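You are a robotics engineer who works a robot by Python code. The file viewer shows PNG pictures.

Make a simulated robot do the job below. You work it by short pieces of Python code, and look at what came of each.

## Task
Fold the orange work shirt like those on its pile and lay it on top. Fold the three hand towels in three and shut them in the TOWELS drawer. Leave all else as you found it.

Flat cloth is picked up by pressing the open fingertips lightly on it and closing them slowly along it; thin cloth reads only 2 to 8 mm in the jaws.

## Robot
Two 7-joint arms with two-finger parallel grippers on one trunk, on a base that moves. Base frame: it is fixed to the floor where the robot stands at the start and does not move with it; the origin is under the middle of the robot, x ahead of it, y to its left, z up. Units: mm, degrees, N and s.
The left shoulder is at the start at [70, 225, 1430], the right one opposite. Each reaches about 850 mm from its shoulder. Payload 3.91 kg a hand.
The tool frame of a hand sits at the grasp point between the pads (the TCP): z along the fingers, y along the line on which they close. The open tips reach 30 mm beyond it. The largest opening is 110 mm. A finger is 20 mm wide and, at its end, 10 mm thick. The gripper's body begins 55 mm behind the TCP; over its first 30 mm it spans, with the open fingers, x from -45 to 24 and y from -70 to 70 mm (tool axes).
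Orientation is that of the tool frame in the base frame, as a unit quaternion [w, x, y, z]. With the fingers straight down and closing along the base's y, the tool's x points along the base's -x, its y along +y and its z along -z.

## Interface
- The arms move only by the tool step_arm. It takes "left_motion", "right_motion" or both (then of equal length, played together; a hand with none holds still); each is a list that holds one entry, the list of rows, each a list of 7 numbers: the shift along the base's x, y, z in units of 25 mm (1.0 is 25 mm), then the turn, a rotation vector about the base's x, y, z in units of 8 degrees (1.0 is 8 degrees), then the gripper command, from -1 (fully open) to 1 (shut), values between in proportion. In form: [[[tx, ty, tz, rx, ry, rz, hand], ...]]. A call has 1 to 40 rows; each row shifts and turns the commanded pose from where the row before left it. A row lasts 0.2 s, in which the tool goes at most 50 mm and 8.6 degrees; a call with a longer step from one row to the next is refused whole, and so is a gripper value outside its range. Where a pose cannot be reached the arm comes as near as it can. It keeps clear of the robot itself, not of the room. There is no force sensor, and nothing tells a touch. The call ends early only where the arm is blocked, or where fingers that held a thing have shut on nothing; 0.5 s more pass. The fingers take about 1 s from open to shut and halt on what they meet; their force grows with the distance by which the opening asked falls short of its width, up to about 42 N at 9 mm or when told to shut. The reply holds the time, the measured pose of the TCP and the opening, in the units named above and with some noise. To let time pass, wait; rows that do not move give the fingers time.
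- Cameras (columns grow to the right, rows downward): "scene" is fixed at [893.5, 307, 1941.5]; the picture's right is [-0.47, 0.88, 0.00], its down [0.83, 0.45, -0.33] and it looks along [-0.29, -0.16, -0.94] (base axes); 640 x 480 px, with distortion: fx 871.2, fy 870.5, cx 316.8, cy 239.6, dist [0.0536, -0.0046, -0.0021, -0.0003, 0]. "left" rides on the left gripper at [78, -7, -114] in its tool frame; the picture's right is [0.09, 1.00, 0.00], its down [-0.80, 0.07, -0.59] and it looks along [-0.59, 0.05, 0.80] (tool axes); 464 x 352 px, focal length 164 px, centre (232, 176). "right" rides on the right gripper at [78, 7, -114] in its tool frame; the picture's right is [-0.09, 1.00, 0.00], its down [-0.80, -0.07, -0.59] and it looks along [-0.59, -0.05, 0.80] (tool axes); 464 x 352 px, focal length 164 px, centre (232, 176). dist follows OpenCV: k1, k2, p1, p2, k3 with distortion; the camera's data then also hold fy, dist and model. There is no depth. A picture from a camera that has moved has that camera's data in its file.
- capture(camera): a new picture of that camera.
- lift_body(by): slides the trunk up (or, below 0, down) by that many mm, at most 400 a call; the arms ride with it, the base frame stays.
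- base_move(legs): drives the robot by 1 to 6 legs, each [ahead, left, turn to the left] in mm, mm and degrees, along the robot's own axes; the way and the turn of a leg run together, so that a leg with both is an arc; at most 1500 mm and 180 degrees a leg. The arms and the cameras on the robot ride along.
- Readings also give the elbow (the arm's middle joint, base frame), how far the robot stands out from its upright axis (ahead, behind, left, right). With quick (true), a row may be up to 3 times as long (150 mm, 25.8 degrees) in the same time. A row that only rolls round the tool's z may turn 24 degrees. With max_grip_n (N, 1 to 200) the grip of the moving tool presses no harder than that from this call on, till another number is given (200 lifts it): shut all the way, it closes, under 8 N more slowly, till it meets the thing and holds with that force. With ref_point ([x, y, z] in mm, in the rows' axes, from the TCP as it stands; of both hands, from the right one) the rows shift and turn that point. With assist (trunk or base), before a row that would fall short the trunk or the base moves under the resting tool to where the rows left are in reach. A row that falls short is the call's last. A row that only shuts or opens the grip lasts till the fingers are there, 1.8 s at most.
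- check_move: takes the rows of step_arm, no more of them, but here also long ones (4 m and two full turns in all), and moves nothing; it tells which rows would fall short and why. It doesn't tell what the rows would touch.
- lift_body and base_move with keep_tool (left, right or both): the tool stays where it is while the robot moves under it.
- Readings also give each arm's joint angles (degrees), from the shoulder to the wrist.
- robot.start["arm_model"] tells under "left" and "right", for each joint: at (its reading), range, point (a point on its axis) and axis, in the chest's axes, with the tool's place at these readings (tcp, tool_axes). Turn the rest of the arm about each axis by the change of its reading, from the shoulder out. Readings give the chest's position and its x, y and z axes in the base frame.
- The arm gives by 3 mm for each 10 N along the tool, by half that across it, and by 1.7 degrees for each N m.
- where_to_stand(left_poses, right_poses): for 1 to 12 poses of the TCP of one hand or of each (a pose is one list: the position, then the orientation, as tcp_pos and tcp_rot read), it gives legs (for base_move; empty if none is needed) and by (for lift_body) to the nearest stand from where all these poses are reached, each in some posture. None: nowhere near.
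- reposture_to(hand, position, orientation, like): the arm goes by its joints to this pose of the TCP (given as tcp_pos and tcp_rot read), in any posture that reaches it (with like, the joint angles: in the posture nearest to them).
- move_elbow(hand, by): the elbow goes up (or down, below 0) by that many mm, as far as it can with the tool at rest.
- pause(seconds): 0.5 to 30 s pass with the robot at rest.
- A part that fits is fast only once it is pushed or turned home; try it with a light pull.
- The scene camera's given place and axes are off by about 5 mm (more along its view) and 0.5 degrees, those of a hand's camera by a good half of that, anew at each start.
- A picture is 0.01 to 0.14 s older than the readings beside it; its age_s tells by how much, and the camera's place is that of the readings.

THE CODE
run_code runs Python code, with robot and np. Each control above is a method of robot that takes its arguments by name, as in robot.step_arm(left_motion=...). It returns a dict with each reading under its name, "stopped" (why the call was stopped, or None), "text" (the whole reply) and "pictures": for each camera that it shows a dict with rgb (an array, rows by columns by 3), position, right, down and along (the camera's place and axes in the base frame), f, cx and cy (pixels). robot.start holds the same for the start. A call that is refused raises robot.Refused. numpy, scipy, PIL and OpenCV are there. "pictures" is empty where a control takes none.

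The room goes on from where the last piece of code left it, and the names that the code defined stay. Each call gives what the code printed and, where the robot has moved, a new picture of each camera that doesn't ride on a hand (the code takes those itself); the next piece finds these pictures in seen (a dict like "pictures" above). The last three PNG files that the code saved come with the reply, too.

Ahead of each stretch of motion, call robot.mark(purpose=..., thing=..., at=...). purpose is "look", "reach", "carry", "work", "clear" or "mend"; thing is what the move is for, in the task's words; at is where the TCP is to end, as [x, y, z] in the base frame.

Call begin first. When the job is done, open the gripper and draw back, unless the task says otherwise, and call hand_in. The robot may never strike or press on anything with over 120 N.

Request:
begin()

```text
The code runs in /workdir/runs/start0.
time: 0.0
left_tcp_pos: [474.9, 389.6, 960.0]
left_tcp_rot: [0.0, 0.001, 1.0, 0.0]
left_opening: 109.9
left_joint angles: [9.5, 3.9, 21.4, 85.0, 1.9, -95.2, -23.7]
left_elbow: [138.0, 253.0, 1139.0]
right_tcp_pos: [374.6, -11.3, 939.2]
right_tcp_rot: [-0.001, -0.001, 1.0, -0.001]
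right_opening: 109.9
right_joint angles: [-1.7, 1.4, -35.6, 95.5, 1.7, -93.3, 33.8]
right_elbow: [77.0, -220.0, 1130.0]
trunk travel left (down, up): [-925.0, 15.0]
robot x, y, heading: [-1.6, 1.1, 0.0]
stands out: [520.0, 260.0, 460.0, 290.0]
chest position: [4.2, 1.6, 1430.1]
chest axes: [[1.0, 0.0, -0.0029], [0.0, 1.0, -0.0011], [0.0029, 0.0011, 1.0]]
at 0 s; pictures: scene
```

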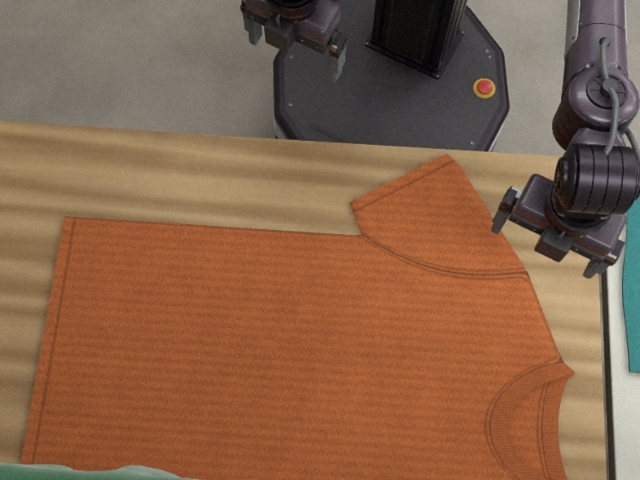

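```python
import json
from PIL import Image
print({k:v for k,v in robot.start.items() if k not in('pictures',)})
def save(p,name,s=2):
    im=Image.fromarray(p['rgb']); im=im.resize((im.width*s,im.height*s),Image.LANCZOS); im.save(name)
for c in ['left','right','scene']:
    r=robot.capture(camera=c)
    p=r['pictures'][c]
    print({k:v for k,v in p.items() if k!='rgb'})
    save(p,c+'.png')
print(r['text'])
```

```text
{'stopped': None, 'text': 'time: 0.0\nleft_tcp_pos: [474.9, 389.6, 960.0]\nleft_tcp_rot: [0.0, 0.001, 1.0, 0.0]\nleft_opening: 109.9\nleft_joint angles: [9.5, 3.9, 21.4, 85.0, 1.9, -95.2, -23.7]\nleft_elbow: [138.0, 253.0, 1139.0]\nright_tcp_pos: [374.6, -11.3, 939.2]\nright_tcp_rot: [-0.001, -0.001, 1.0, -0.001]\nright_opening: 109.9\nright_joint angles: [-1.7, 1.4, -35.6, 95.5, 1.7, -93.3, 33.8]\nright_elbow: [77.0, -220.0, 1130.0]\ntrunk travel left (down, up): [-925.0, 15.0]\nrobot x, y, heading: [-1.6, 1.1, 0.0]\nstands out: [520.0, 260.0, 460.0, 290.0]\nchest position: [4.2, 1.6, 1430.1]\nchest axes: [[1.0, 0.0, -0.0029], [0.0, 1.0, -0.0011], [0.0029, 0.0011, 1.0]]', 'time': 0.0, 'left_tcp_pos': [474.9, 389.6, 960.0], 'left_tcp_rot': [0.0, 0.001, 1.0, 0.0], 'left_opening': 109.9, 'left_joint angles': [9.5, 3.9, 21.4, 85.0, 1.9, -95.2, -23.7], 'left_elbow': [138.0, 253.0, 1139.0], 'right_tcp_pos': [374.6, -11.3, 939.2], 'right_tcp_rot': [-0.001, -0.001, 1.0, -0.001], 'right_opening': 109.9, 'right_joint angles': [-1.7, 1.4, -35.6, 95.5, 1.7, -93.3, 33.8], 'right_elbow': [77.0, -220.0, 1130.0], 'trunk travel left (down, up)': [-925.0, 15.0], 'robot x, y, heading': [-1.6, 1.1, 0.0], 'stands out': [520.0, 260.0, 460.0, 290.0], 'chest position': [4.2, 1.6, 1430.1], 'chest axes': [[1.0, 0.0, -0.0029], [0.0, 1.0, -0.0011], [0.0029, 0.0011, 1.0]], 'arm_model':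 {'left': {'at': [9.54, 3.93, 21.39, 84.99, 1.88, -95.17, -23.67], 'range': [[-66.0, 170.0], [-23.0, 147.0], [-147.0, 147.0], [2.0, 144.0], [-84.0, 84.0], [-115.0, 115.0], [-172.0, 172.0]], 'point': [[65.8, 153.4, 0.6], [65.8, 223.4, 0.6], [81.0, 229.7, -87.9], [134.5, 251.6, -290.7], [399.9, 357.3, -283.4], [468.3, 387.2, -276.2], [468.6, 387.3, -331.2]], 'axis': [[0.0, -1.0, -0.0011], [0.9857, -0.0002, 0.1686], [-0.1682, -0.0697, 0.9833], [0.3702, -0.9289, -0.0025], [-0.0878, -0.0376, 0.9954], [0.4004, -0.9164, 0.0007], [-0.0051, -0.0015, 1.0]], 'slides': [False, False, False, False, False, False, False], 'tcp': [469.3, 387.5, -466.2], 'tool_axes': [[-1.0, 0.0012, -0.0051], [0.0011, 1.0, 0.0015], [0.0051, 0.0015, -1.0]]}, 'right': {'at': [-1.69, 1.36, -35.59, 95.47, 1.65, -93.28, 33.83], 'range': [[-66.0, 170.0], [-23.0, 147.0], [-147.0, 147.0], [2.0, 144.0], [-84.0, 84.0], [-115.0, 115.0], [-172.0, 172.0]], 'point': [[65.8, -156.6, 0.2], [65.8, -226.6, 0.1], [63.4, -228.6, -89.8], [74.1, -221.7, -300.4], [306.3, -55.4, -303.1], [368.4, -13.6, -298.5], [368.6, -13.5, -353.5]], 'axis': [[0.0, -1.0, -0.0011], [-0.9996, 0.0, 0.0266], [-0.0266, -0.0226, -0.9994], [0.5823, -0.813, 0.0029], [0.051, 0.033, -0.9982], [0.5586, -0.8294, 0.0011], [0.0035, 0.001, -1.0]], 'slides': [False, False, False, False, False, False, False], 'tcp': [369.1, -13.4, -488.5], 'tool_axes': [[-1.0, -0.0023, -0.0035], [-0.0023, 1.0, 0.001], [0.0035, 0.001, -1.0]]}}}
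{'position': array([ 396.8,  382.4, 1074.3]), 'right': array([-8.740e-02,  9.962e-01,  1.000e-04]), 'down': array([0.8007, 0.0701, 0.595 ]), 'along': array([ 0.5927,  0.0521, -0.8038]), 'f': 163.5, 'cx': 232.0, 'cy': 176.0, 'age_s': 0.048}
{'position': array([ 297.4,   -4.2, 1053. ]), 'right': array([ 8.520e-02,  9.963e-01, -6.000e-04]), 'down': array([ 0.8019, -0.0683,  0.5937]), 'along': array([ 0.5914, -0.051 , -0.8048]), 'f': 163.5, 'cx': 232.0, 'cy': 176.0, 'age_s': 0.042}
{'position': array([ 893.5,  307. , 1941.5]), 'right': array([-0.4743,  0.8804,  0.    ]), 'down': array([ 0.831 ,  0.4476, -0.3304]), 'along': array([-0.2908, -0.1567, -0.9439]), 'f': 871.2, 'cx': 316.8, 'cy': 239.6, 'fy': 870.5, 'dist': array([ 0.0536, -0.0046, -0.0021, -0.0003,  0.    ]), 'model': 'radial', 'age_s': 0.043}
taken
at 0 s; pictures: left.png, right.png, scene.png
```

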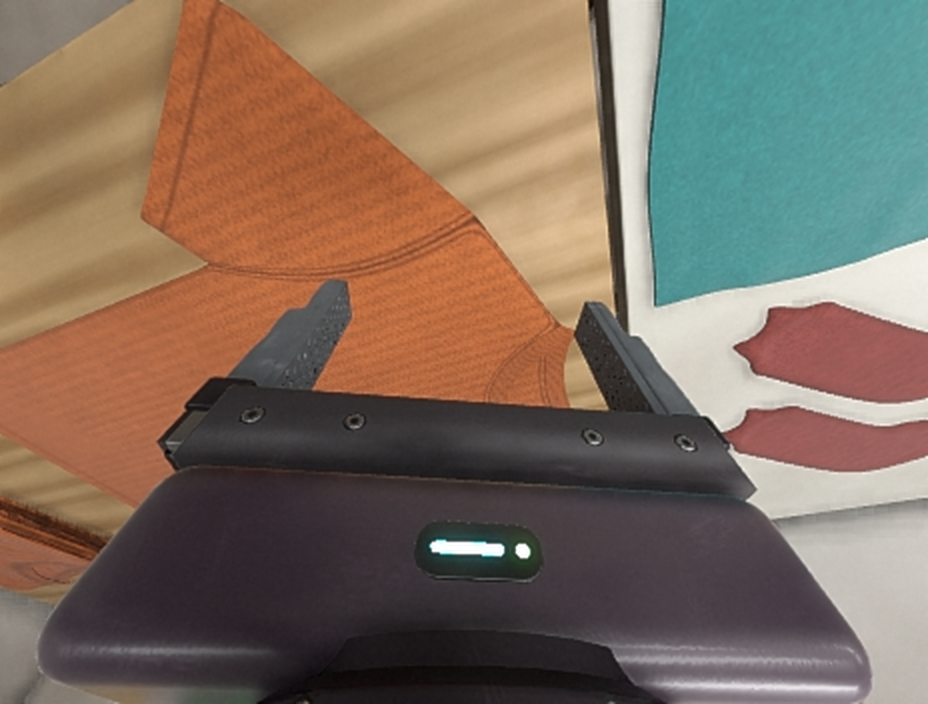

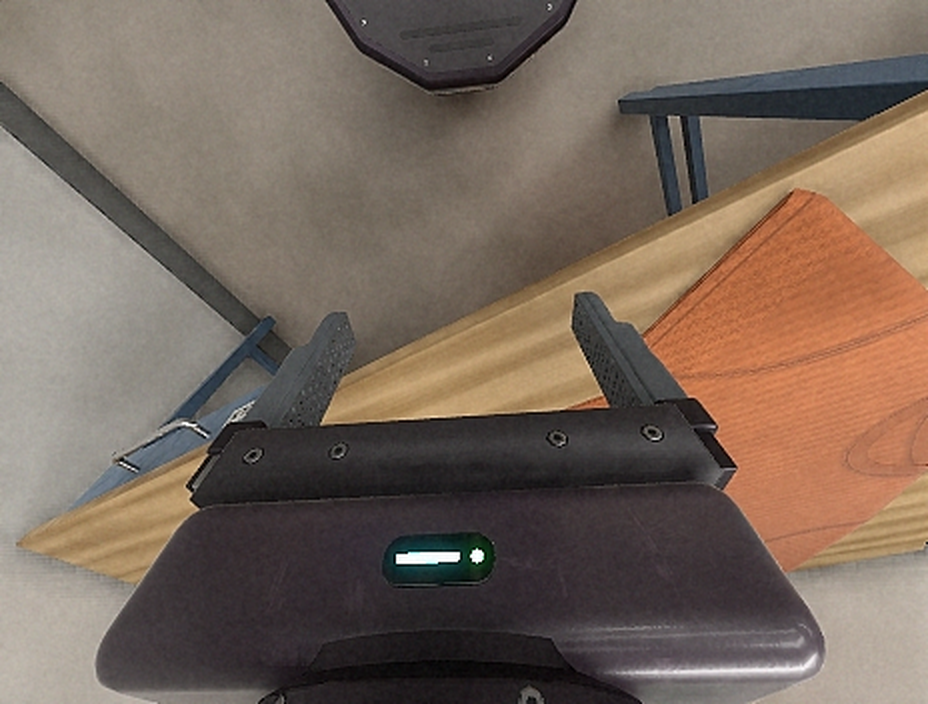

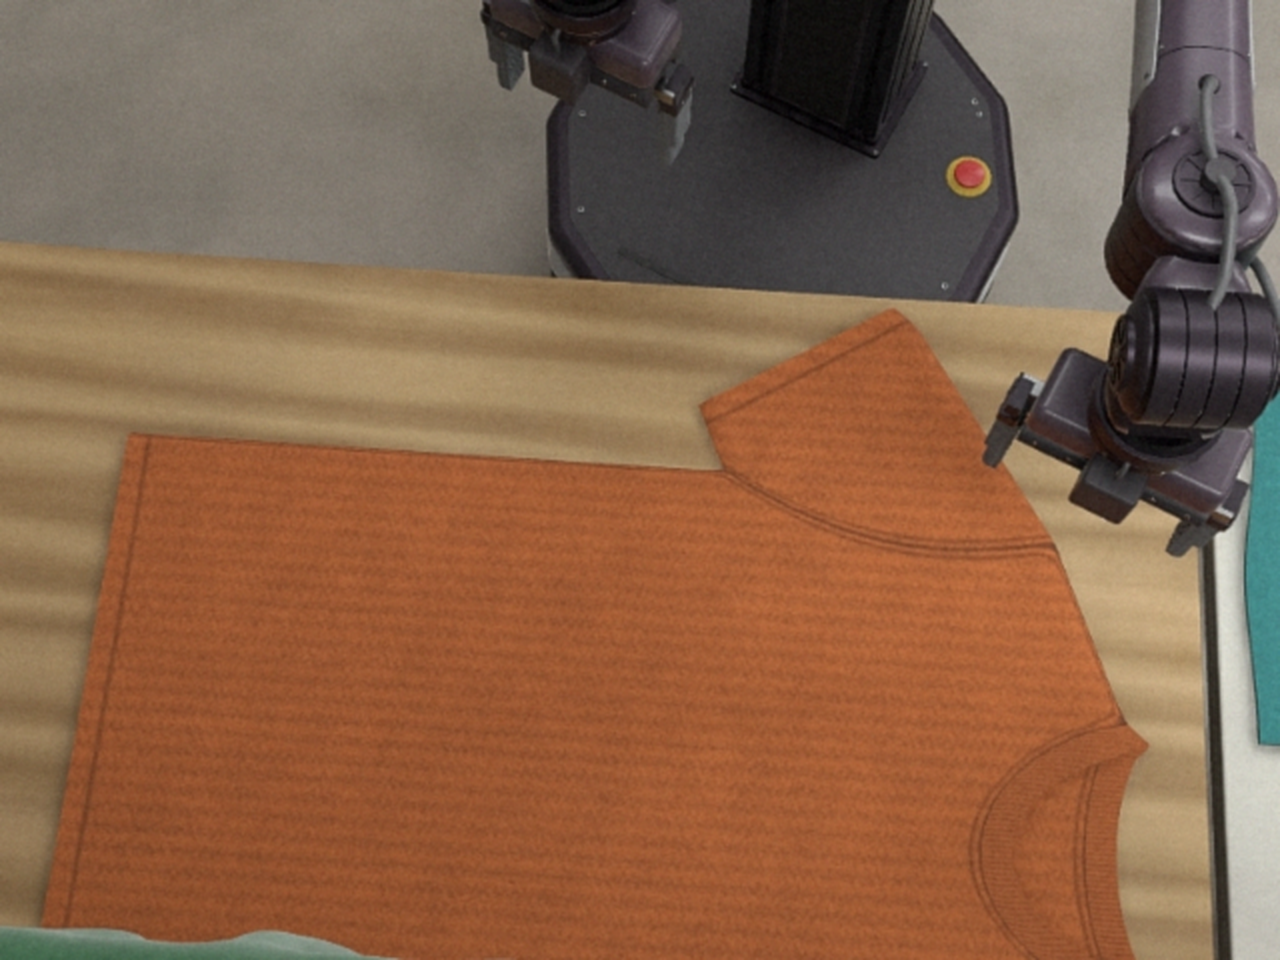

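```python
import cv2
from scipy.spatial.transform import Rotation as Rot
def ray(p,u,v):
    if 'dist' in p and p['dist'] is not None:
        K=np.array([[p['f'],0,p['cx']],[0,p.get('fy',p['f']),p['cy']],[0,0,1.]])
        x,y=cv2.undistortPoints(np.array([[[u,v]]],float),K,np.array(p['dist'],float))[0,0]
    else:
        x,y=(u-p['cx'])/p['f'],(v-p['cy'])/p['f']
    d=np.array(p['along'])+x*np.array(p['right'])+y*np.array(p['down'])
    return np.array(p['position'],float),d/np.linalg.norm(d)
def onz(p,u,v,z):
    o,d=ray(p,u,v); return o+d*(z-o[2])/d[2]
def proj(p,P):
    P=np.atleast_2d(np.array(P,float))-np.array(p['position'])
    z=P@np.array(p['along']); x=P@np.array(p['right'])/z; y=P@np.array(p['down'])/z
    if 'dist' in p and p['dist'] is not None:
        k1,k2,p1,p2,k3=p['dist']; r2=x*x+y*y; c=1+k1*r2+k2*r2**2+k3*r2**3
        x,y=x*c+2*p1*x*y+p2*(r2+2*x*x),y*c+p1*(r2+2*y*y)+2*p2*x*y
    return np.stack([x*p['f']+p['cx'],y*p.get('fy',p['f'])+p['cy'],z],1)
def tri(obs):
    A=np.zeros((3,3));b=np.zeros(3);L=[]
    for p,u,v in obs:
        o,d=ray(p,u,v);M=np.eye(3)-np.outer(d,d);A+=M;b+=M@o;L.append((o,M))
    X=np.linalg.solve(A,b)
    return X.round(1),[round(float(np.linalg.norm(M@(X-o))),1) for o,M in L]
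def cap(c): return robot.capture(camera=c)['pictures'][c]
L0,R0,S0=cap('left'),cap('right'),cap('scene')
h=lambda u,v:((u+.5)/2-.5,(v+.5)/2-.5)
for a,b in [((143,217),(700,407)),((210,263),(722,470)),((573,332),(1148,745)),((476,215),(1056,546))]:
    print(tri([(L0,*h(*a)),(S0,*h(*b))]))
print(tri([(R0,*h(800,188)),(S0,*h(895,308))]))
```

```text
(array([480.6, 138. , 811.4]), [5.3, 5.3])
(array([514.4, 174. , 810.6]), [6.1, 6.1])
(array([551.4, 497.3, 820.9]), [1.0, 1.0])
(array([456.8, 394.2, 823.7]), [1.9, 1.9])
(array([352. , 217.9, 815.6]), [6.8, 6.8])
at 0 s; pictures: none, as the robot has not moved
```

```python
from PIL import ImageDraw
def topview(p,z,c,ang,ur,vr,res=1.0,grid=100,name=None):
    # frame: u = forward (ang from base x), v = left. picture: up = forward, left = left
    a=np.radians(ang); eu=np.array([np.cos(a),np.sin(a),0]); ev=np.array([-np.sin(a),np.cos(a),0])
    us=np.arange(ur[1],ur[0],-res); vs=np.arange(vr[1],vr[0],-res)
    V,U=np.meshgrid(vs,us)
    P=np.array([c[0],c[1],z])+U[...,None]*eu+V[...,None]*ev
    q=proj(p,P.reshape(-1,3)).reshape(U.shape+(3,))
    mx=q[...,0].astype(np.float32);my=q[...,1].astype(np.float32);mx[q[...,2]<=1]=-10
    im=cv2.remap(p['rgb'],mx,my,cv2.INTER_CUBIC)
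    I=Image.fromarray(im);d=ImageDraw.Draw(I,'RGBA')
    if grid:
        for u in np.arange(np.ceil(ur[0]/grid)*grid,ur[1],grid):
            y=(ur[1]-u)/res;d.line([(0,y),(I.width,y)],fill=(255,255,255,70));d.text((2,y),str(int(u)),fill=(255,255,0))
        for v in np.arange(np.ceil(vr[0]/grid)*grid,vr[1],grid):
            x=(vr[1]-v)/res;d.line([(x,0),(x,I.height)],fill=(255,255,255,70));d.text((x+2,2),str(int(v)),fill=(255,255,0))
    if name:I.save(name)
    return I
e1=onz(S0,*h(0,241),815);e2=onz(S0,*h(1100,311),815);print(e1,e2,np.degrees(np.arctan2(*(e2-e1)[[1,0]])))
ANG=np.degrees(np.arctan2(*(e2-e1)[[1,0]]))-90;print(ANG)
for p,n in((S0,'s'),(L0,'l'),(R0,'r')): topview(p,815,(0,0),ANG,(0,1600),(-1200,1300),2,name=n+'.png')
```

```text
[ 602.32802962 -363.33930994  815.        ] [279.55651098 349.69931611 815.        ] 114.35485778928751
24.354857789287507
at 0 s; pictures: s.png, l.png, r.png
```

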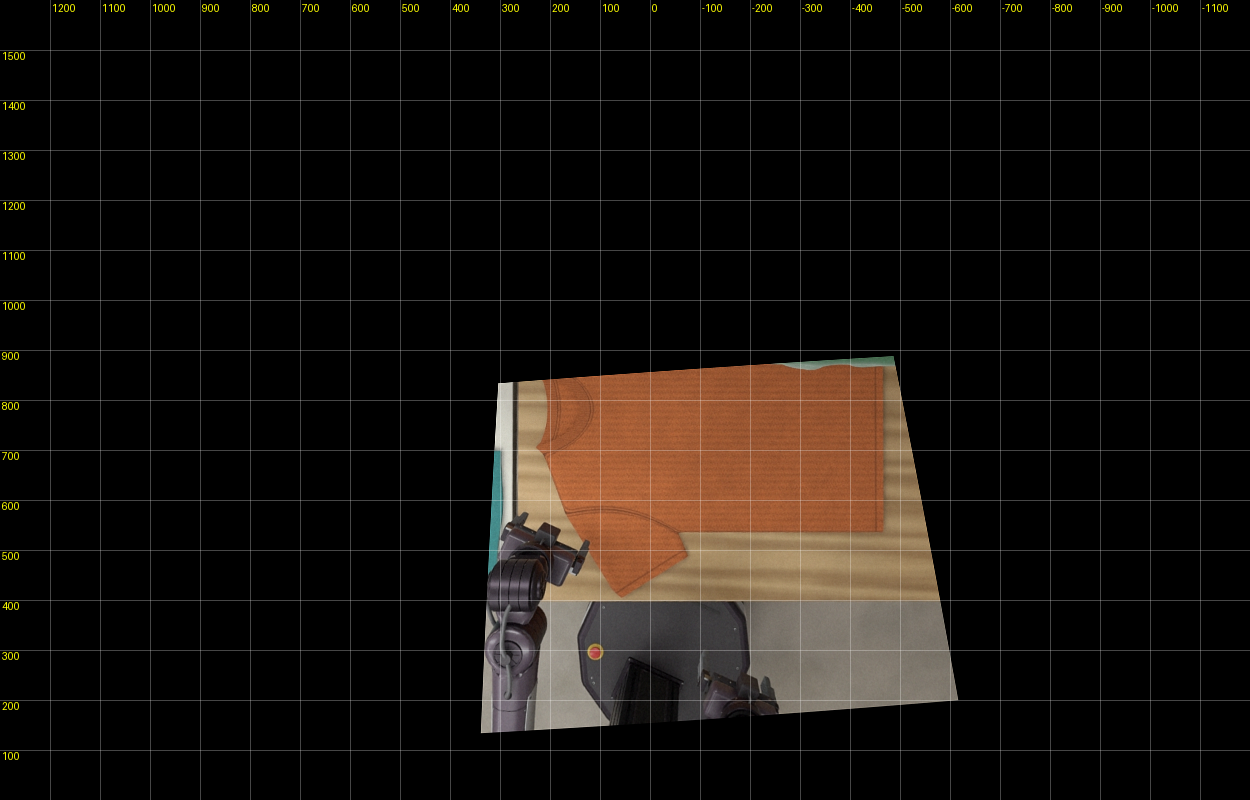

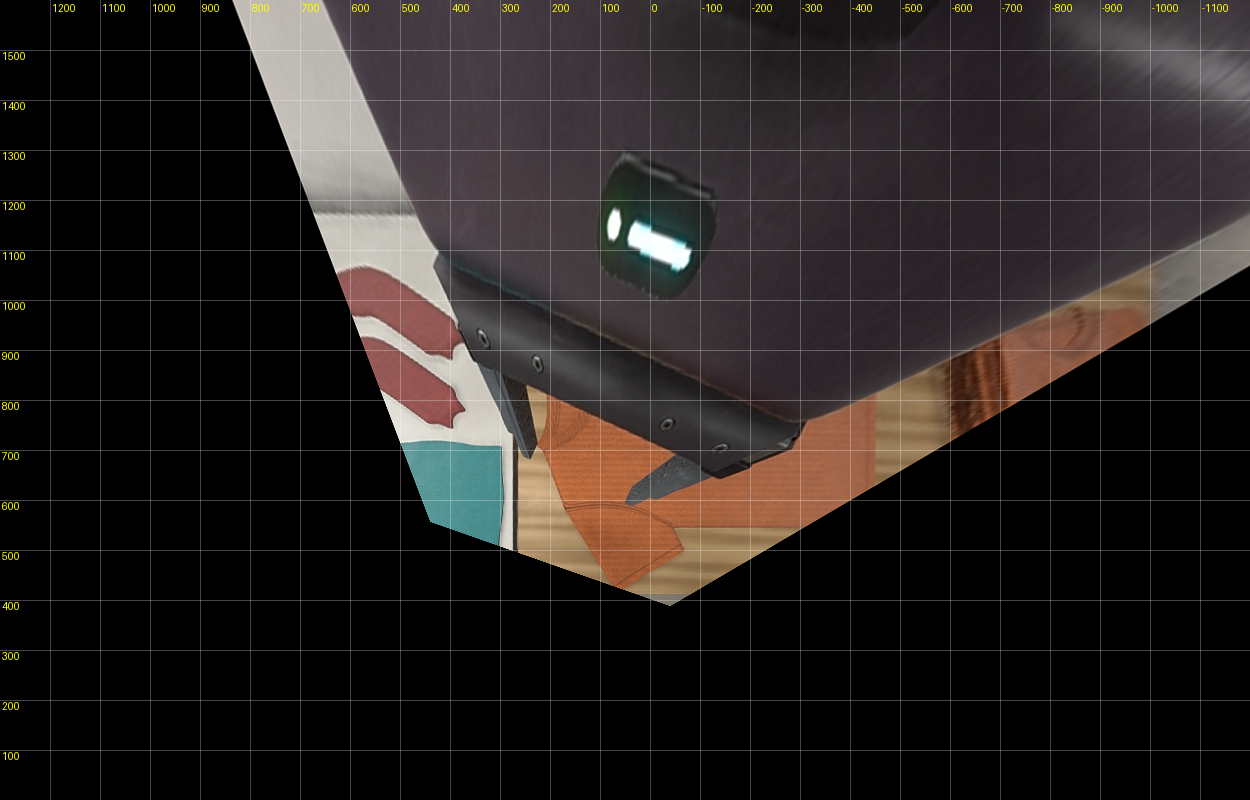

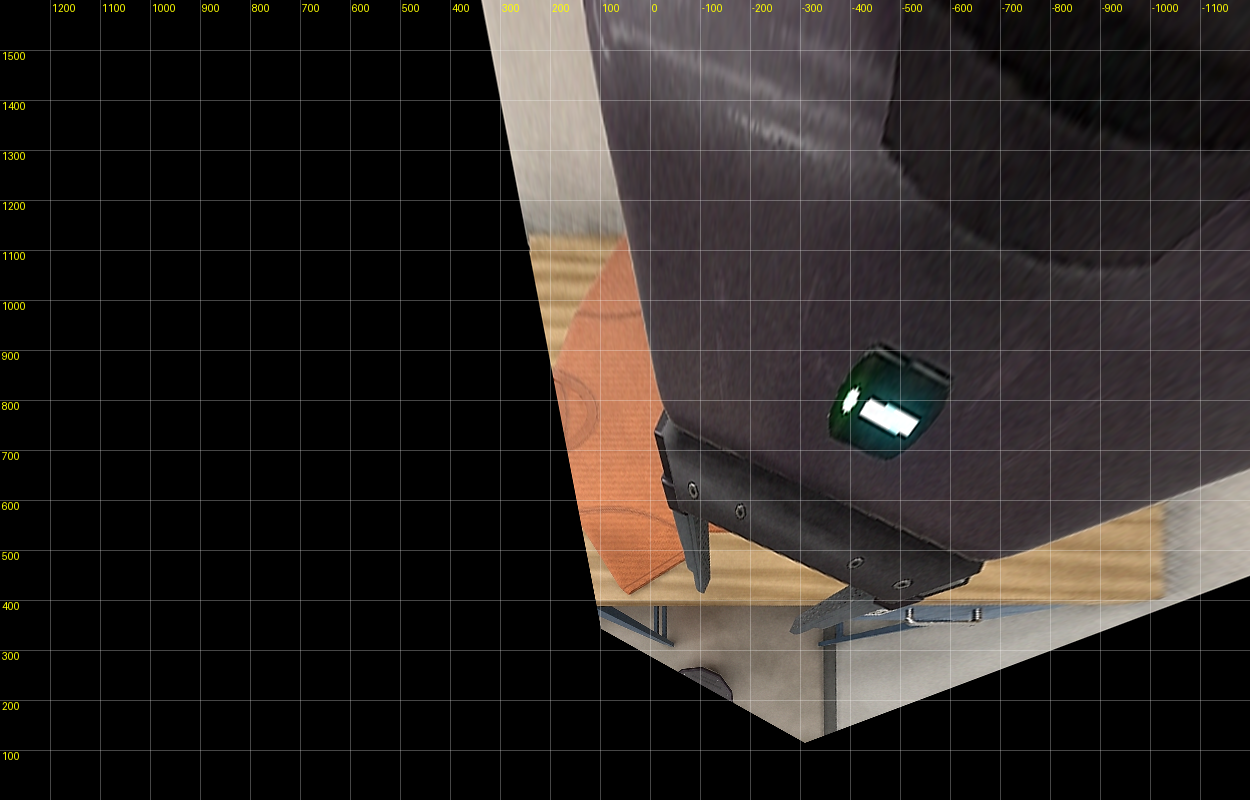

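```python
from scipy.spatial.transform import Slerp
CA,SA=np.cos(np.radians(ANG)),np.sin(np.radians(ANG))
def T(u,v,z): return np.array([u*CA-v*SA,u*SA+v*CA,z],float)
def iT(P): P=np.array(P,float); return np.array([P[0]*CA+P[1]*SA,-P[0]*SA+P[1]*CA,P[2]]).round(1)
Q0=Rot.from_quat([0,1,0,0])
def O(yaw=0,tilt=0,roll=0,side=0):
    # yaw rel. to table frame; tilt: fingers lean forward; side: fingers lean to the left; roll about tool z
    return Rot.from_euler('z',ANG+yaw,degrees=True)*Rot.from_euler('x',side,degrees=True)*Rot.from_euler('y',-tilt,degrees=True)*Q0*Rot.from_euler('z',roll,degrees=True)
def q2R(q): return Rot.from_quat([q[1],q[2],q[3],q[0]])
def R2q(R): x,y,z,w=R.as_quat(); return [float(w),float(x),float(y),float(z)]
ST=dict(robot.start); GR={'left':-1.,'right':-1.}
def upd(r):
    for k,v in r.items():
        if k!='pictures': ST[k]=v
    return r
def pose(hd): return np.array(ST[hd+'_tcp_pos'],float),q2R(ST[hd+'_tcp_rot'])
def g_of(mm): return float(np.clip(1-2*mm/110.,-1,1))
def show():
    for hd in('left','right'):
        p,R=pose(hd); M=(Rot.from_euler('z',-ANG,degrees=True)*R).as_matrix()
        print(hd,'uvz',iT(p),'z-axis',M[:,2].round(2),'y-axis',M[:,1].round(2),'open',ST[hd+'_opening'],'J',ST[hd+'_joint angles'],'elbow',iT(ST[hd+'_elbow']))
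    b=ST['robot x, y, heading'];print('t',ST['time'],'base uv',iT([b[0],b[1],0])[:2],'head',round(b[2]-ANG,1),'chest z',ST['chest position'][2],'stopped',ST['stopped'])
def plan(way,step=40,rstep=7.5,start=None,ease=True):
    # way: dict hand -> list of (pos,R,grip) key poses, same count for both hands; returns rows per hand
    hs=list(way);n=len(way[hs[0]])
    K={hd:[(start[hd] if start else pose(hd))+(GR[hd],)]+list(way[hd]) for hd in hs}
    c=[]
    for i in range(n):
        c.append(max(1e-3,max(max(np.linalg.norm(K[hd][i+1][0]-K[hd][i][0])/step,np.degrees((K[hd][i+1][1]*K[hd][i][1].inv()).magnitude())/rstep) for hd in hs)))
    s=np.concatenate([[0],np.cumsum(c)])
    N=int(np.ceil(s[-1]+(1.0 if ease else 0)));N=max(N,1)
    w=np.ones(N)
    if ease and N>=3: w[0]=w[-1]=.5
    t=np.concatenate([[0],np.cumsum(w)]);t=np.clip(t/t[-1]*s[-1],0,s[-1])
    out={}
    for hd in hs:
        P=np.array([k[0] for k in K[hd]]);Pi=np.stack([np.interp(t,s,P[:,j]) for j in range(3)],1)
        Ri=Slerp(s,Rot.concatenate([k[1] for k in K[hd]]))(t)
        G=[k[2] for k in K[hd]]
        rows=[]
        for i in range(N):
            gi=G[min(n,max(1,int(np.searchsorted(s,(t[i]+t[i+1])/2))))] if i<N-1 else G[-1]
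            rows.append(list(map(float,(Pi[i+1]-Pi[i])/25))+list(map(float,np.degrees((Ri[i+1]*Ri[i].inv()).as_rotvec())/8))+[float(gi)])
        out[hd]=rows
    return out
def run(rows,**kw):
    N=len(next(iter(rows.values())))
    for i in range(0,N,40):
        r=upd(robot.step_arm(**{hd+'_motion':[rows[hd][i:i+40]] for hd in rows},**kw))
        for hd in rows: GR[hd]=rows[hd][i:i+40][-1][6]
        if r['stopped']: print('STOPPED',r['stopped']);break
    return r
def chk(rows):
    N=len(next(iter(rows.values())))
    r=robot.check_move(**{hd+'_motion':[rows[hd][:40]] for hd in rows}); print(N,'rows:',r['text'][:900]); return r
def go(step=40,rstep=7.5,kw={},**way): return run(plan(way,step,rstep),**kw)
rows=plan(dict(left=[(T(520,260,1270),O(0,25),-1)],right=[(T(480,-380,1270),O(0,25),-1)]))
chk(rows)
```

```text
12 rows: left hand would fall short: row 4, 5, 6, 7, 8, 9, 10, 11, 12 (row 4: the arm would meet the robot's body; short by 9.0 mm and 1.0 degrees; another posture of the arm reaches the last pose; with assist the robot looks for a place from which the rows are in reach)
right hand would fall short: row 5, 6, 7, 8, 9, 10, 11, 12 (row 5: the arm would meet the robot's body; short by 18.0 mm and 1.0 degrees; another posture of the arm reaches the last pose; with assist the robot looks for a place from which the rows are in reach)
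at 0 s; pictures: scene
```

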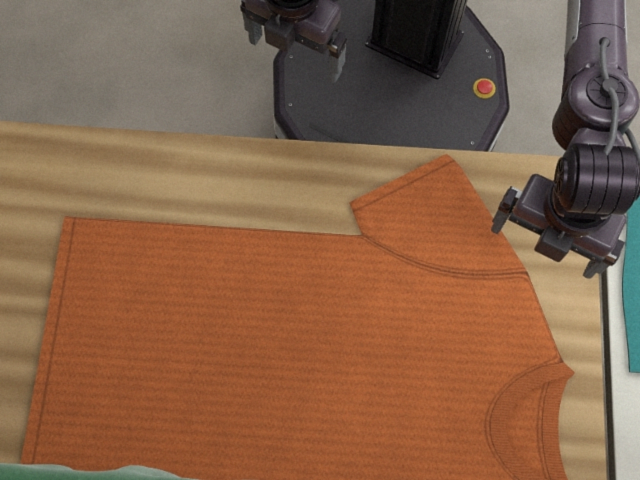

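```python
for z,t in((1270,50),(1200,35),(1250,45),(1150,30)):
    rows=plan(dict(left=[(T(620,260,z),O(0,t),-1)],right=[(T(560,-380,z),O(0,t),-1)]))
    print(z,t);chk(rows)
```

```text
1270 50
13 rows: right hand would fall short: row 9, 10, 11, 12, 13 (row 9: the arm would meet the robot's body; short by 12.0 mm and 1.0 degrees; another posture of the arm reaches the last pose; with assist the robot looks for a place from which the rows are in reach)
1200 35
12 rows: right hand would fall short: row 10, 11, 12 (row 10: the arm would meet the robot's body; short by 35.0 mm and 4.0 degrees; another posture of the arm reaches the last pose; with assist the robot looks for a place from which the rows are in reach)
1250 45
12 rows: right hand would fall short: row 9, 10, 11, 12 (row 9: the arm would meet the robot's body; short by 20.0 mm and 2.0 degrees; another posture of the arm reaches the last pose; with assist the robot looks for a place from which the rows are in reach)
1150 30
11 rows: every row is in reach
at 0 s; pictures: scene
```

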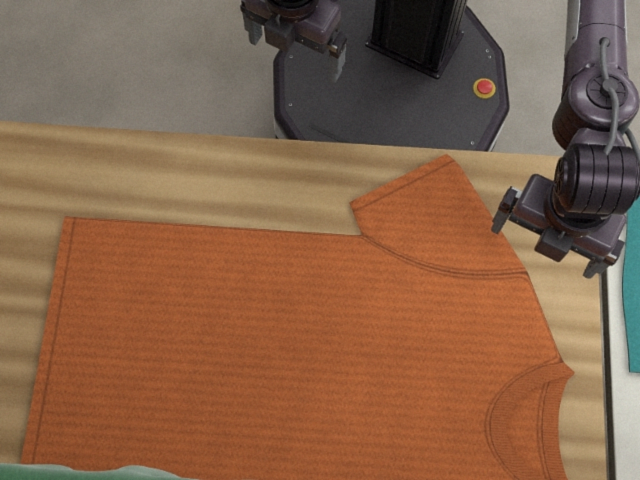

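```python
pl,pr=T(600,300,1220),T(560,-400,1220)
rows=plan(dict(left=[(pl,O(15,40),-1)],right=[(pr,O(-25,40),-1)]))
r=chk(rows)
if 'every row' in r['text']:
    robot.mark(purpose='look',thing='pile of shirts and hand towels',at=pr.tolist())
    run(rows);show()
    L1,R1=cap('left'),cap('right');save(L1,'l.png');save(R1,'r.png')
```

```text
12 rows: every row is in reach
left uvz [ 599.1  300.1 1220.8] z-axis [ 0.62  0.17 -0.77] y-axis [-0.26  0.97 -0.  ] open 109.9 J [2.9, 10.1, 32.9, 125.5, 26.1, -94.0, -16.9] elbow [ 210.8  220.7 1138. ]
right uvz [ 558.  -400.5 1220.2] z-axis [ 0.58 -0.27 -0.76] y-axis [ 0.42  0.91 -0.  ] open 109.9 J [33.0, 2.8, -15.3, 92.0, -3.9, -84.4, 19.8] elbow [ 131.3 -316.3 1189. ]
t 3.6 base uv [-1.   1.7] head -24.4 chest z 1429.9 stopped None
at 4 s; pictures: scene, l.png, r.png
```

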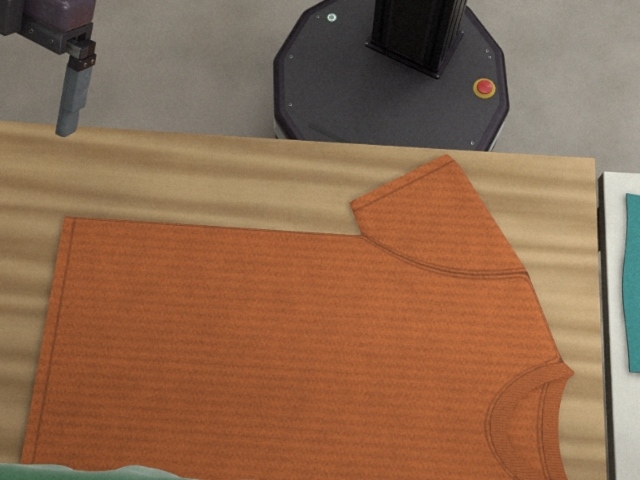

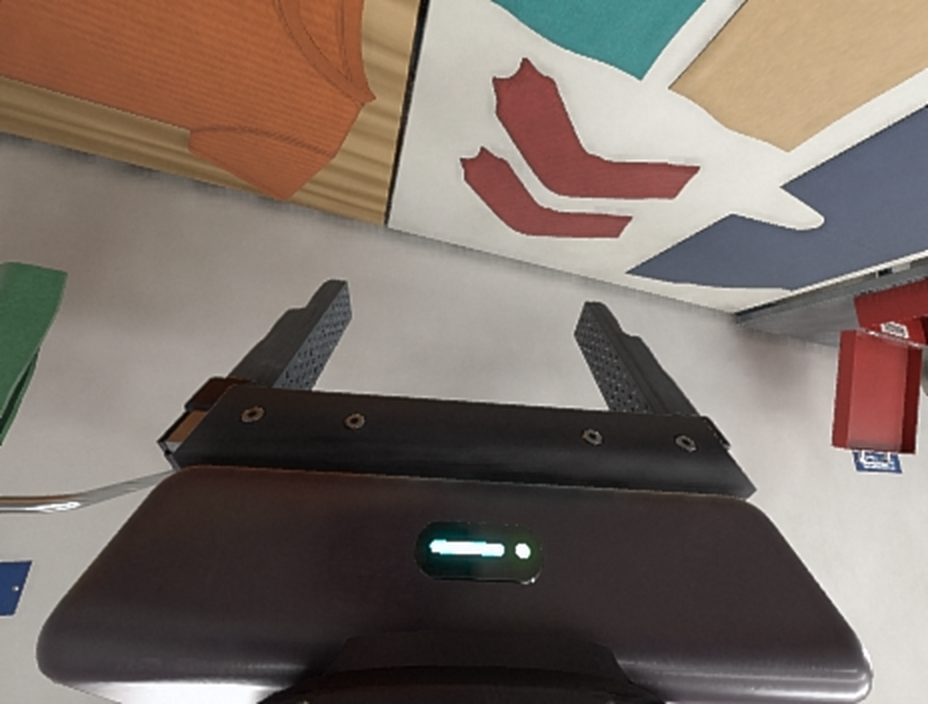

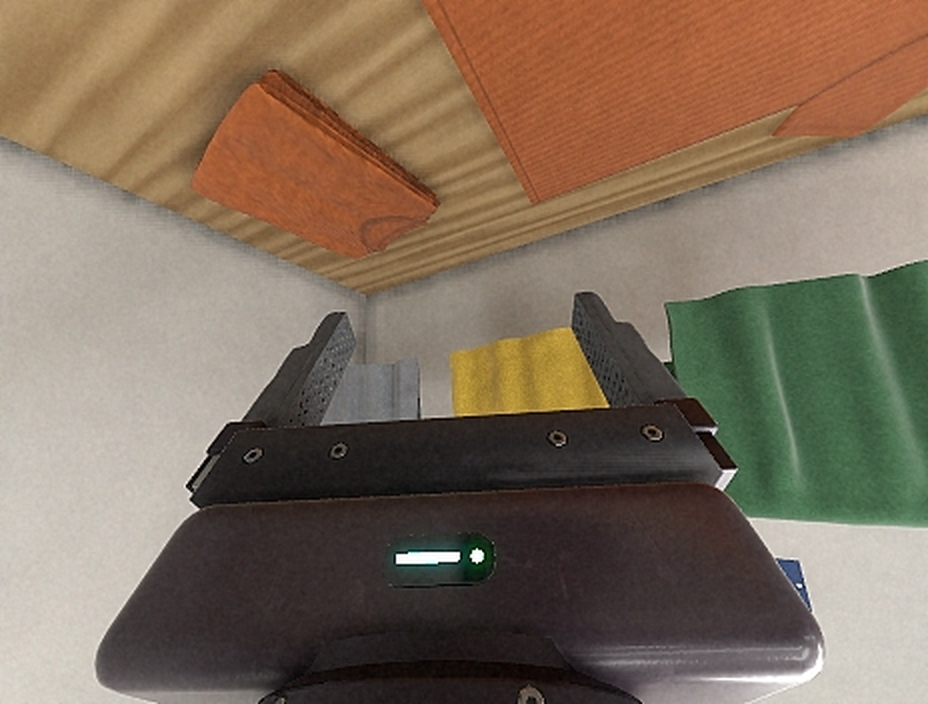

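```python
topview(L1,815,(0,0),ANG,(300,1300),(-300,1700),1.6,name='l.png')
topview(R1,815,(0,0),ANG,(300,1300),(-1200,400),1.4,name='r.png')
a=Image.fromarray(R1['rgb'][20:140,85:230]).rotate(180).resize((145*7,120*7),Image.BICUBIC);a.save('z.png')
```

```text
at 4 s; pictures: l.png, r.png, z.png
```

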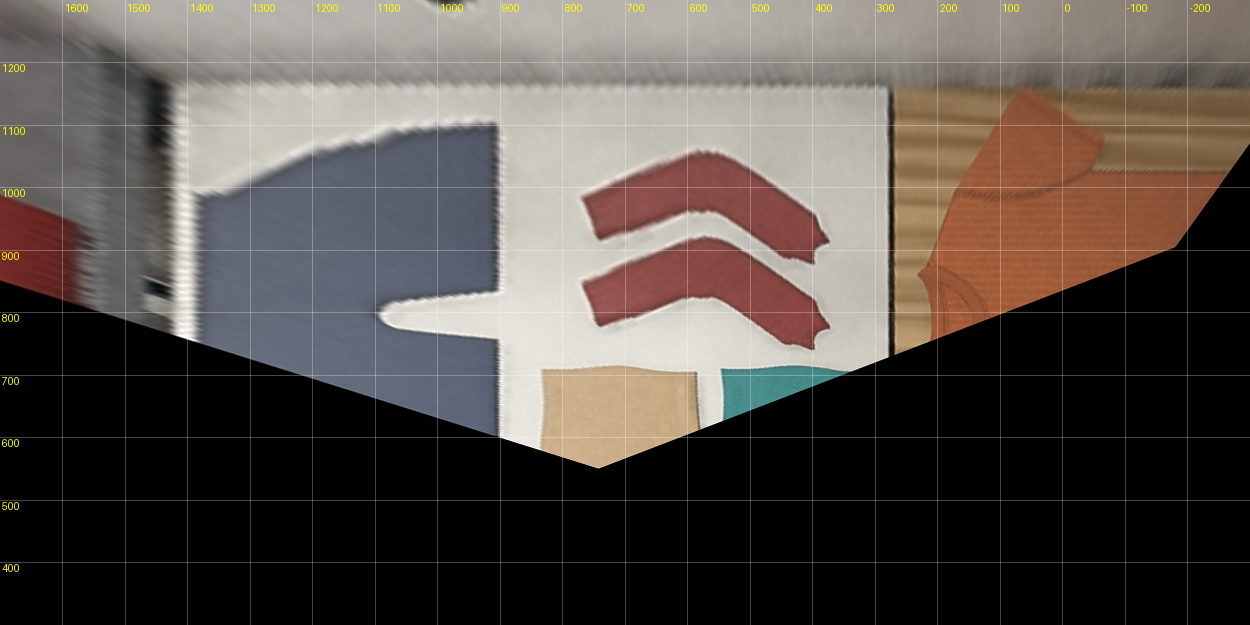

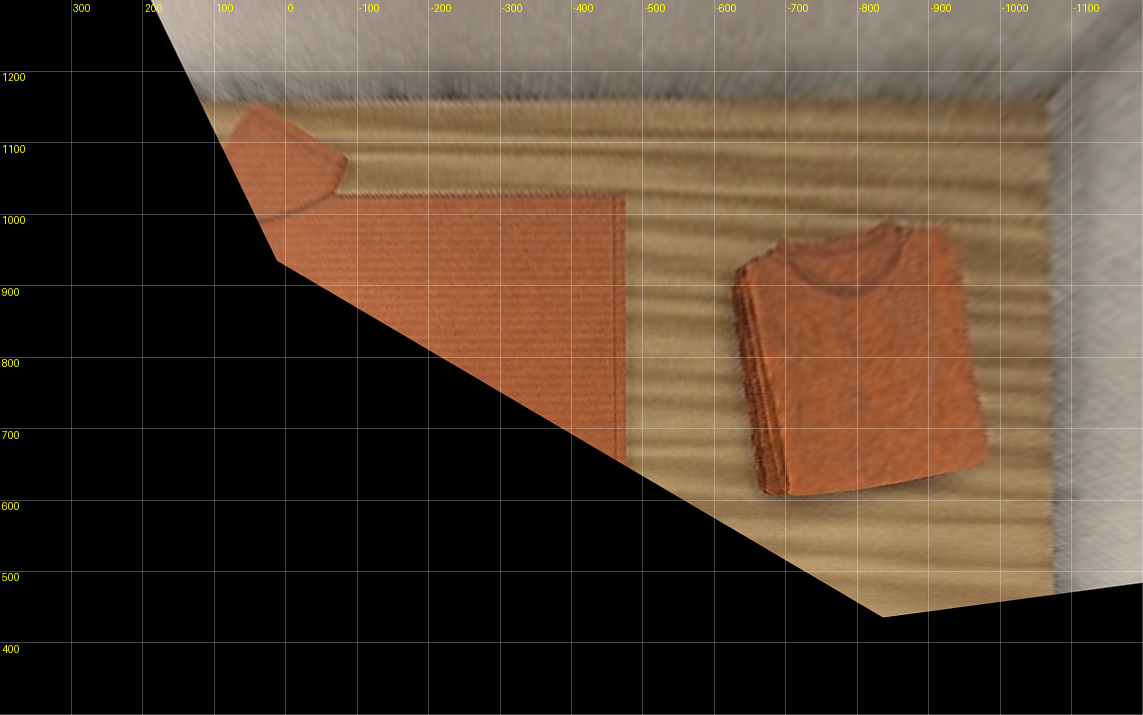

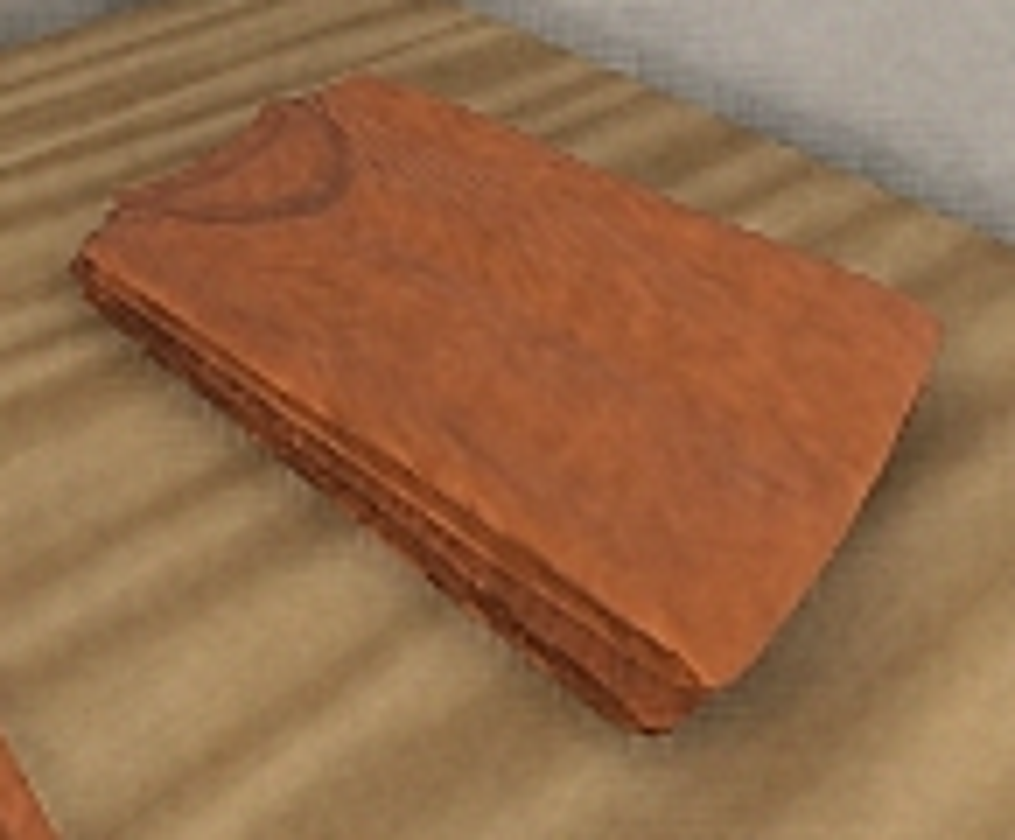

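```python
def onu(p,x,y,u):
    o,d=ray(p,x,y);eu=T(1,0,0);return iT(o+d*(u-o@eu)/(d@eu))
S1=cap('scene')
for u in(850,880,900,920,950,1000):
    print(u,'scene top',onu(S1,20,464,u),onu(S1,130,466,u),'R top',onu(R1,*h(760,520),u),onu(R1,*h(920,527),u),'R bot',onu(R1,*h(667,302),u),onu(R1,*h(920,262),u),'L bot',onu(L1,*h(66,272),u))
print()
for u in (900,):
  for n,x,y in(('yel l',572,327),('yel r',451,351),('grey l',416,360),('grey r',352,364),('green r',667,302)): print(n,onu(R1,*h(x,y),u))
  for n,x,y in(('rail',5,503),('rail',70,503),('rail',180,475)): print(n,onu(L1,*h(x,y),u),onu(L1,*h(x,y),1160))
AM=robot.start['arm_model']
def fk(hd,q,full=False):
    m=AM[hd];R=np.eye(3);t=np.zeros(3);pts=[];axs=[]
    for i in range(7):
        a=np.array(m['axis'][i]);a=a/np.linalg.norm(a);p=np.array(m['point'][i])
        pts.append(R@p+t);axs.append(R@a)
        Ri=Rot.from_rotvec(a*np.radians(q[i]-m['at'][i])).as_matrix()
        t=R@(p-Ri@p)+t;R=R@Ri
    P=R@np.array(m['tcp'])+t;M=R@np.array(m['tool_axes']).T
    return (P,M,np.array(pts),np.array(axs)) if full else (P,M)
for hd in('left','right'):
    P,M,pts,_=fk(hd,ST[hd+'_joint angles'],True);C=np.array(ST['chest axes']).T
    print(C@P+ST['chest position'],ST[hd+'_tcp_pos'],np.linalg.norm(pts[3]-pts[1]),np.linalg.norm(pts[5]-pts[3]),np.linalg.norm(P-pts[5]))
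```

```text
850 scene top [ 850.  -565.4  512.8] [ 850.  -368.3  626.5] R top [ 850.  -263.3 1350. ] [ 850.  -167.2 1348.4] R bot [ 850.  -298.2 1130.7] [ 850.  -114.8 1139.5] L bot [ 850.    -2.8 1139.6]
880 scene top [ 880.  -407.6  986. ] [ 880.  -275.7 1062. ] R top [ 880.  -257.8 1356.8] [ 880.  -154.6 1355.1] R bot [ 880.  -295.2 1121.5] [ 880.   -98.4 1130.9] L bot [ 880.   -23.5 1130.2]
900 scene top [ 900.  -302.3 1301.4] [ 900.  -214.  1352.3] R top [ 900.  -254.1 1361.4] [ 900.  -146.2 1359.6] R bot [ 900.  -293.3 1115.3] [ 900.   -87.5 1125.2] L bot [ 900.   -37.4 1123.9]
920 scene top [ 920.  -197.1 1616.8] [ 920.  -152.3 1642.6] R top [ 920.  -250.5 1365.9] [ 920.  -137.9 1364. ] R bot [ 920.  -291.3 1109.2] [ 920.   -76.5 1119.4] L bot [ 920.   -51.2 1117.6]
950 scene top [ 950.   -39.3 2089.9] [ 950.   -59.8 2078.1] R top [ 950.  -244.9 1372.8] [ 950.  -125.3 1370.8] R bot [ 950.  -288.3 1099.9] [ 950.   -60.1 1110.8] L bot [ 950.   -72.  1108.2]
1000 scene top [1000.   223.8 2878.5] [1000.    94.5 2803.9] R top [1000.  -235.8 1384.2] [1000.  -104.4 1381.9] R bot [1000.  -283.4 1084.5] [1000.   -32.8 1096.5] L bot [1000.  -106.5 1092.5]

yel l [ 900.  -409.6 1124.2]
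yel r [ 900.  -607.3 1126. ]
grey l [ 900.  -679.9 1130.4]
grey r [ 900.  -838.1 1114.6]
green r [ 900.  -293.3 1115.3]
rail [ 900.   -20.2 1344.5] [1160.  -189.5 1396.9]
rail [ 900.    23.9 1344.8] [1160.  -118.7 1397.4]
rail [ 900.   102.7 1318.8] [1160.     8.  1355.6]
[ 418.48668981  519.00511303 1222.65039683] [422.0, 520.4, 1220.8] 300.6170044254194 354.51056596893636 190.00286854788317
[ 669.81264555 -136.50275409 1221.87069782] [673.5, -134.8, 1220.2] 300.6537644338314 360.33619374271143 190.00139686051702
at 4 s; pictures: none, as the robot has not moved
```

```python
for z in(150,200,250,300): print(z,[onz(S0,*h(*p),z).round() for p in((733,90),(877,157),(927,65))])
print('foot',iT(onz(R0,*h(620,103),20)),iT(onz(R0,*h(270,320),20)))
for z in(805,815,825):
    print(z,'S',[iT(onz(S1,*p,z))[:2].tolist() for p in((65,216.5),(361,234.5),(350,203),(447.5,154),(574,372.5),(595,157))])
    print('  L0',[iT(onz(L0,*h(*p),z))[:2].tolist() for p in((210,263),(143,217),(573,332))],'R0',iT(onz(R0,*h(800,188),z))[:2])
    print('  R1',[iT(onz(R1,*h(*p),z))[:2].tolist() for p in((531,204),(797,106),(773,135),(858,137))],'L1',[iT(onz(L1,*h(*p),z))[:2].tolist() for p in((190,130),(188,146),(287,202),(375,98))])
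def vmap(base):
    bu,bv,bh,cz=base;b=ST['robot x, y, heading']
    Rm=Rot.from_euler('z',b[2]-(ANG+bh),degrees=True);o=T(bu,bv,cz);o2=np.array([b[0],b[1],ST['chest position'][2]])
    return lambda k:(Rm.apply(k[0]-o)+o2,Rm*k[1],k[2])
def vchk(base,**way):
    f=vmap(base) if base else (lambda k:k);rows={}
    for hd in way:
        p,R=pose(hd);rr=[]
        for k in way[hd]:
            P,Q,g=f(k);rr.append(list(map(float,(P-p)/25))+list(map(float,np.degrees((Q*R.inv()).as_rotvec())/8))+[float(g)]);p,R=P,Q
        rows[hd+'_motion']=[rr]
    try: t=robot.check_move(**rows)['text']
    except robot.Refused as e: t='REFUSED '+str(e)
    print(base,t[:700]);return t
ZT=815
def OL(t=0): return Rot.from_rotvec(T(0,-1,0)*np.radians(t))*O(-90)
def OR(t=0): return Rot.from_rotvec(T(0,-1,0)*np.radians(t))*O(90)
g=g_of(40)
wl=[(T(500,35,1000),OL(),g),(T(440,35,845),OL(),g),(T(230,35,875),OL(),1),(T(445,35,1020),OL(),1),(T(660,35,860),OL(-15),1)]
wr=[(T(560,-445,1000),OR(),g),(T(560,-445,845),OR(),g),(T(350,-445,870),OR(),1),(T(445,-445,935),OR(),1),(T(540,-445,860),OR(-30),1)]
for b in[(40,-200,0,1430),(60,-220,0,1350),(100,-220,-10,1380),(130,-250,-10,1380),(160,-250,-10,1380),(200,-250,-10,1400)]: vchk(b,left=wl,right=wr)
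```

```text
150 [array([-142., -118.,  150.]), array([-142.,   70.,  150.]), array([-280.,   68.,  150.])]
200 [array([-113., -107.,  200.]), array([-113.,   76.,  200.]), array([-247.,   75.,  200.])]
250 [array([-84., -95., 250.]), array([-84.,  83., 250.]), array([-214.,   81.,  250.])]
300 [array([-55., -83., 300.]), array([-55.,  89., 300.]), array([-181.,   88.,  300.])]
foot [445. 222.  20.] [  457.5 -1048.     20. ]
805 S [[534.2, -467.3], [532.1, -55.7], [486.3, -73.6], [401.7, 61.0], [704.5, 231.5], [392.7, 269.5]]
  L0 [[546.0, -54.4], [499.1, -75.3], [718.9, 227.3]] R0 [418.7  53.8]
  R1 [[1038.9, -478.7], [1044.4, -62.5], [1093.8, -77.9], [1180.8, 55.8]] L1 [[1041.1, -52.5], [1082.1, -70.8], [1176.3, 69.9], [870.3, 231.3]]
815 S [[537.8, -464.0], [535.7, -56.0], [490.3, -73.7], [406.4, 59.7], [706.5, 228.7], [397.5, 266.3]]
  L0 [[545.0, -45.5], [499.8, -65.6], [711.5, 225.7]] R0 [412.7  46.5]
  R1 [[1025.6, -475.6], [1031.1, -68.6], [1079.3, -83.7], [1164.4, 47.1]] L1 [[1028.6, -45.7], [1068.6, -63.5], [1160.7, 74.0], [861.6, 231.9]]
825 S [[541.4, -460.7], [539.3, -56.3], [494.3, -73.9], [411.2, 58.4], [708.6, 225.9], [402.3, 263.2]]
  L0 [[544.0, -36.6], [500.6, -56.0], [704.1, 224.1]] R0 [406.6  39.3]
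  R1 [[1012.4, -472.5], [1017.7, -74.7], [1064.9, -89.5], [1148.0, 38.3]] L1 [[1016.0, -38.8], [1055.2, -56.3], [1145.2, 78.2], [852.8, 232.5]]
(40, -200, 0, 1430) left hand would fall short: row 5 (row 5: the arm is stretched; short by 42.0 mm and 2.0 degrees; the last pose is in reach with the trunk moved by -100.0 mm; with assist the robot looks for a place from which the rows are in reach)
(60, -220, 0, 1350) left hand would fall short: row 1, 4, 5 (row 1: joint 6 at its end (1 is at the shoulder); short by 6.0 mm and 3.0 degrees; another posture of the arm reaches the last pose; with assist the robot looks for a place from which the rows are in reach)
(100, -220, -10, 1380) every row is in reach
(130, -250, -10, 1380) left hand would fall short: row 2, 3, 4 (row 2: the arm would meet the robot's body; short by 92.0 mm and 0.0 degrees; another posture of the arm reaches the last pose; with assist the robot looks for a place from which the rows are in reach)
(160, -250, -10, 1380) left hand would fall short: row 2, 3, 4 (row 2: the arm would meet the robot's body; short by 125.0 mm and 0.0 degrees; another posture of the arm reaches the last pose; with assist the robot looks for a place from which the rows are in reach)
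(200, -250, -10, 1400) left hand would fall short: row 1, 2, 3, 4 (row 1: the arm would meet the robot's body; short by 226.0 mm and 87.0 degrees; another posture of the arm reaches the last pose; with assist the robot looks for a place from which the rows are in reach)
at 4 s; pictures: scene
```

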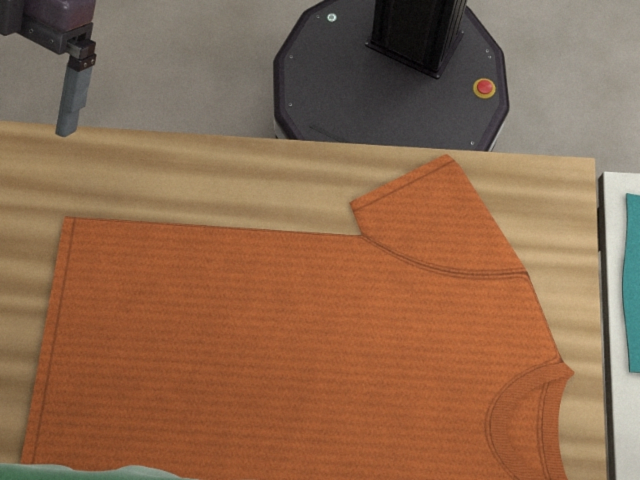

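```python
def leg_to(u,v,hd):
    b=ST['robot x, y, heading'];d=T(u,v,0)[:2]-np.array(b[:2]);th=np.radians(ANG+hd-b[2]);a=np.radians(b[2])+th/2
    k=1 if abs(th)<1e-6 else (th/2)/np.sin(th/2)
    return [float(k*(d[0]*np.cos(a)+d[1]*np.sin(a))),float(k*(-d[0]*np.sin(a)+d[1]*np.cos(a))),float(np.degrees(th))]
robot.mark(purpose='reach',thing='orange work shirt',at=T(440,35,845).tolist())
lg=leg_to(70,-220,-10);print(lg)
upd(robot.base_move(legs=[lg]));show()
L2,R2=cap('left'),cap('right');save(L2,'l.png');save(R2,'r.png')
```

```text
[133.64991169980416, -191.30487029937655, 14.354857789287507]
left uvz [ 576.6  217.3 1220.7] z-axis [ 0.56  0.32 -0.77] y-axis [-0.49  0.87 -0.  ] open 109.9 J [2.8, 10.2, 32.8, 125.6, 26.2, -94.0, -16.8] elbow [ 219.3   45.6 1138. ]
right uvz [ 711.4 -470.1 1220. ] z-axis [ 0.63 -0.12 -0.77] y-axis [ 0.18  0.98 -0.  ] open 109.9 J [33.1, 2.8, -15.4, 92.0, -3.9, -84.4, 19.9] elbow [ 276.4 -495.1 1189. ]
t 6.0 base uv [  69.3 -221.6] head -10.0 chest z 1429.9 stopped None
at 6 s; pictures: scene, l.png, r.png
```

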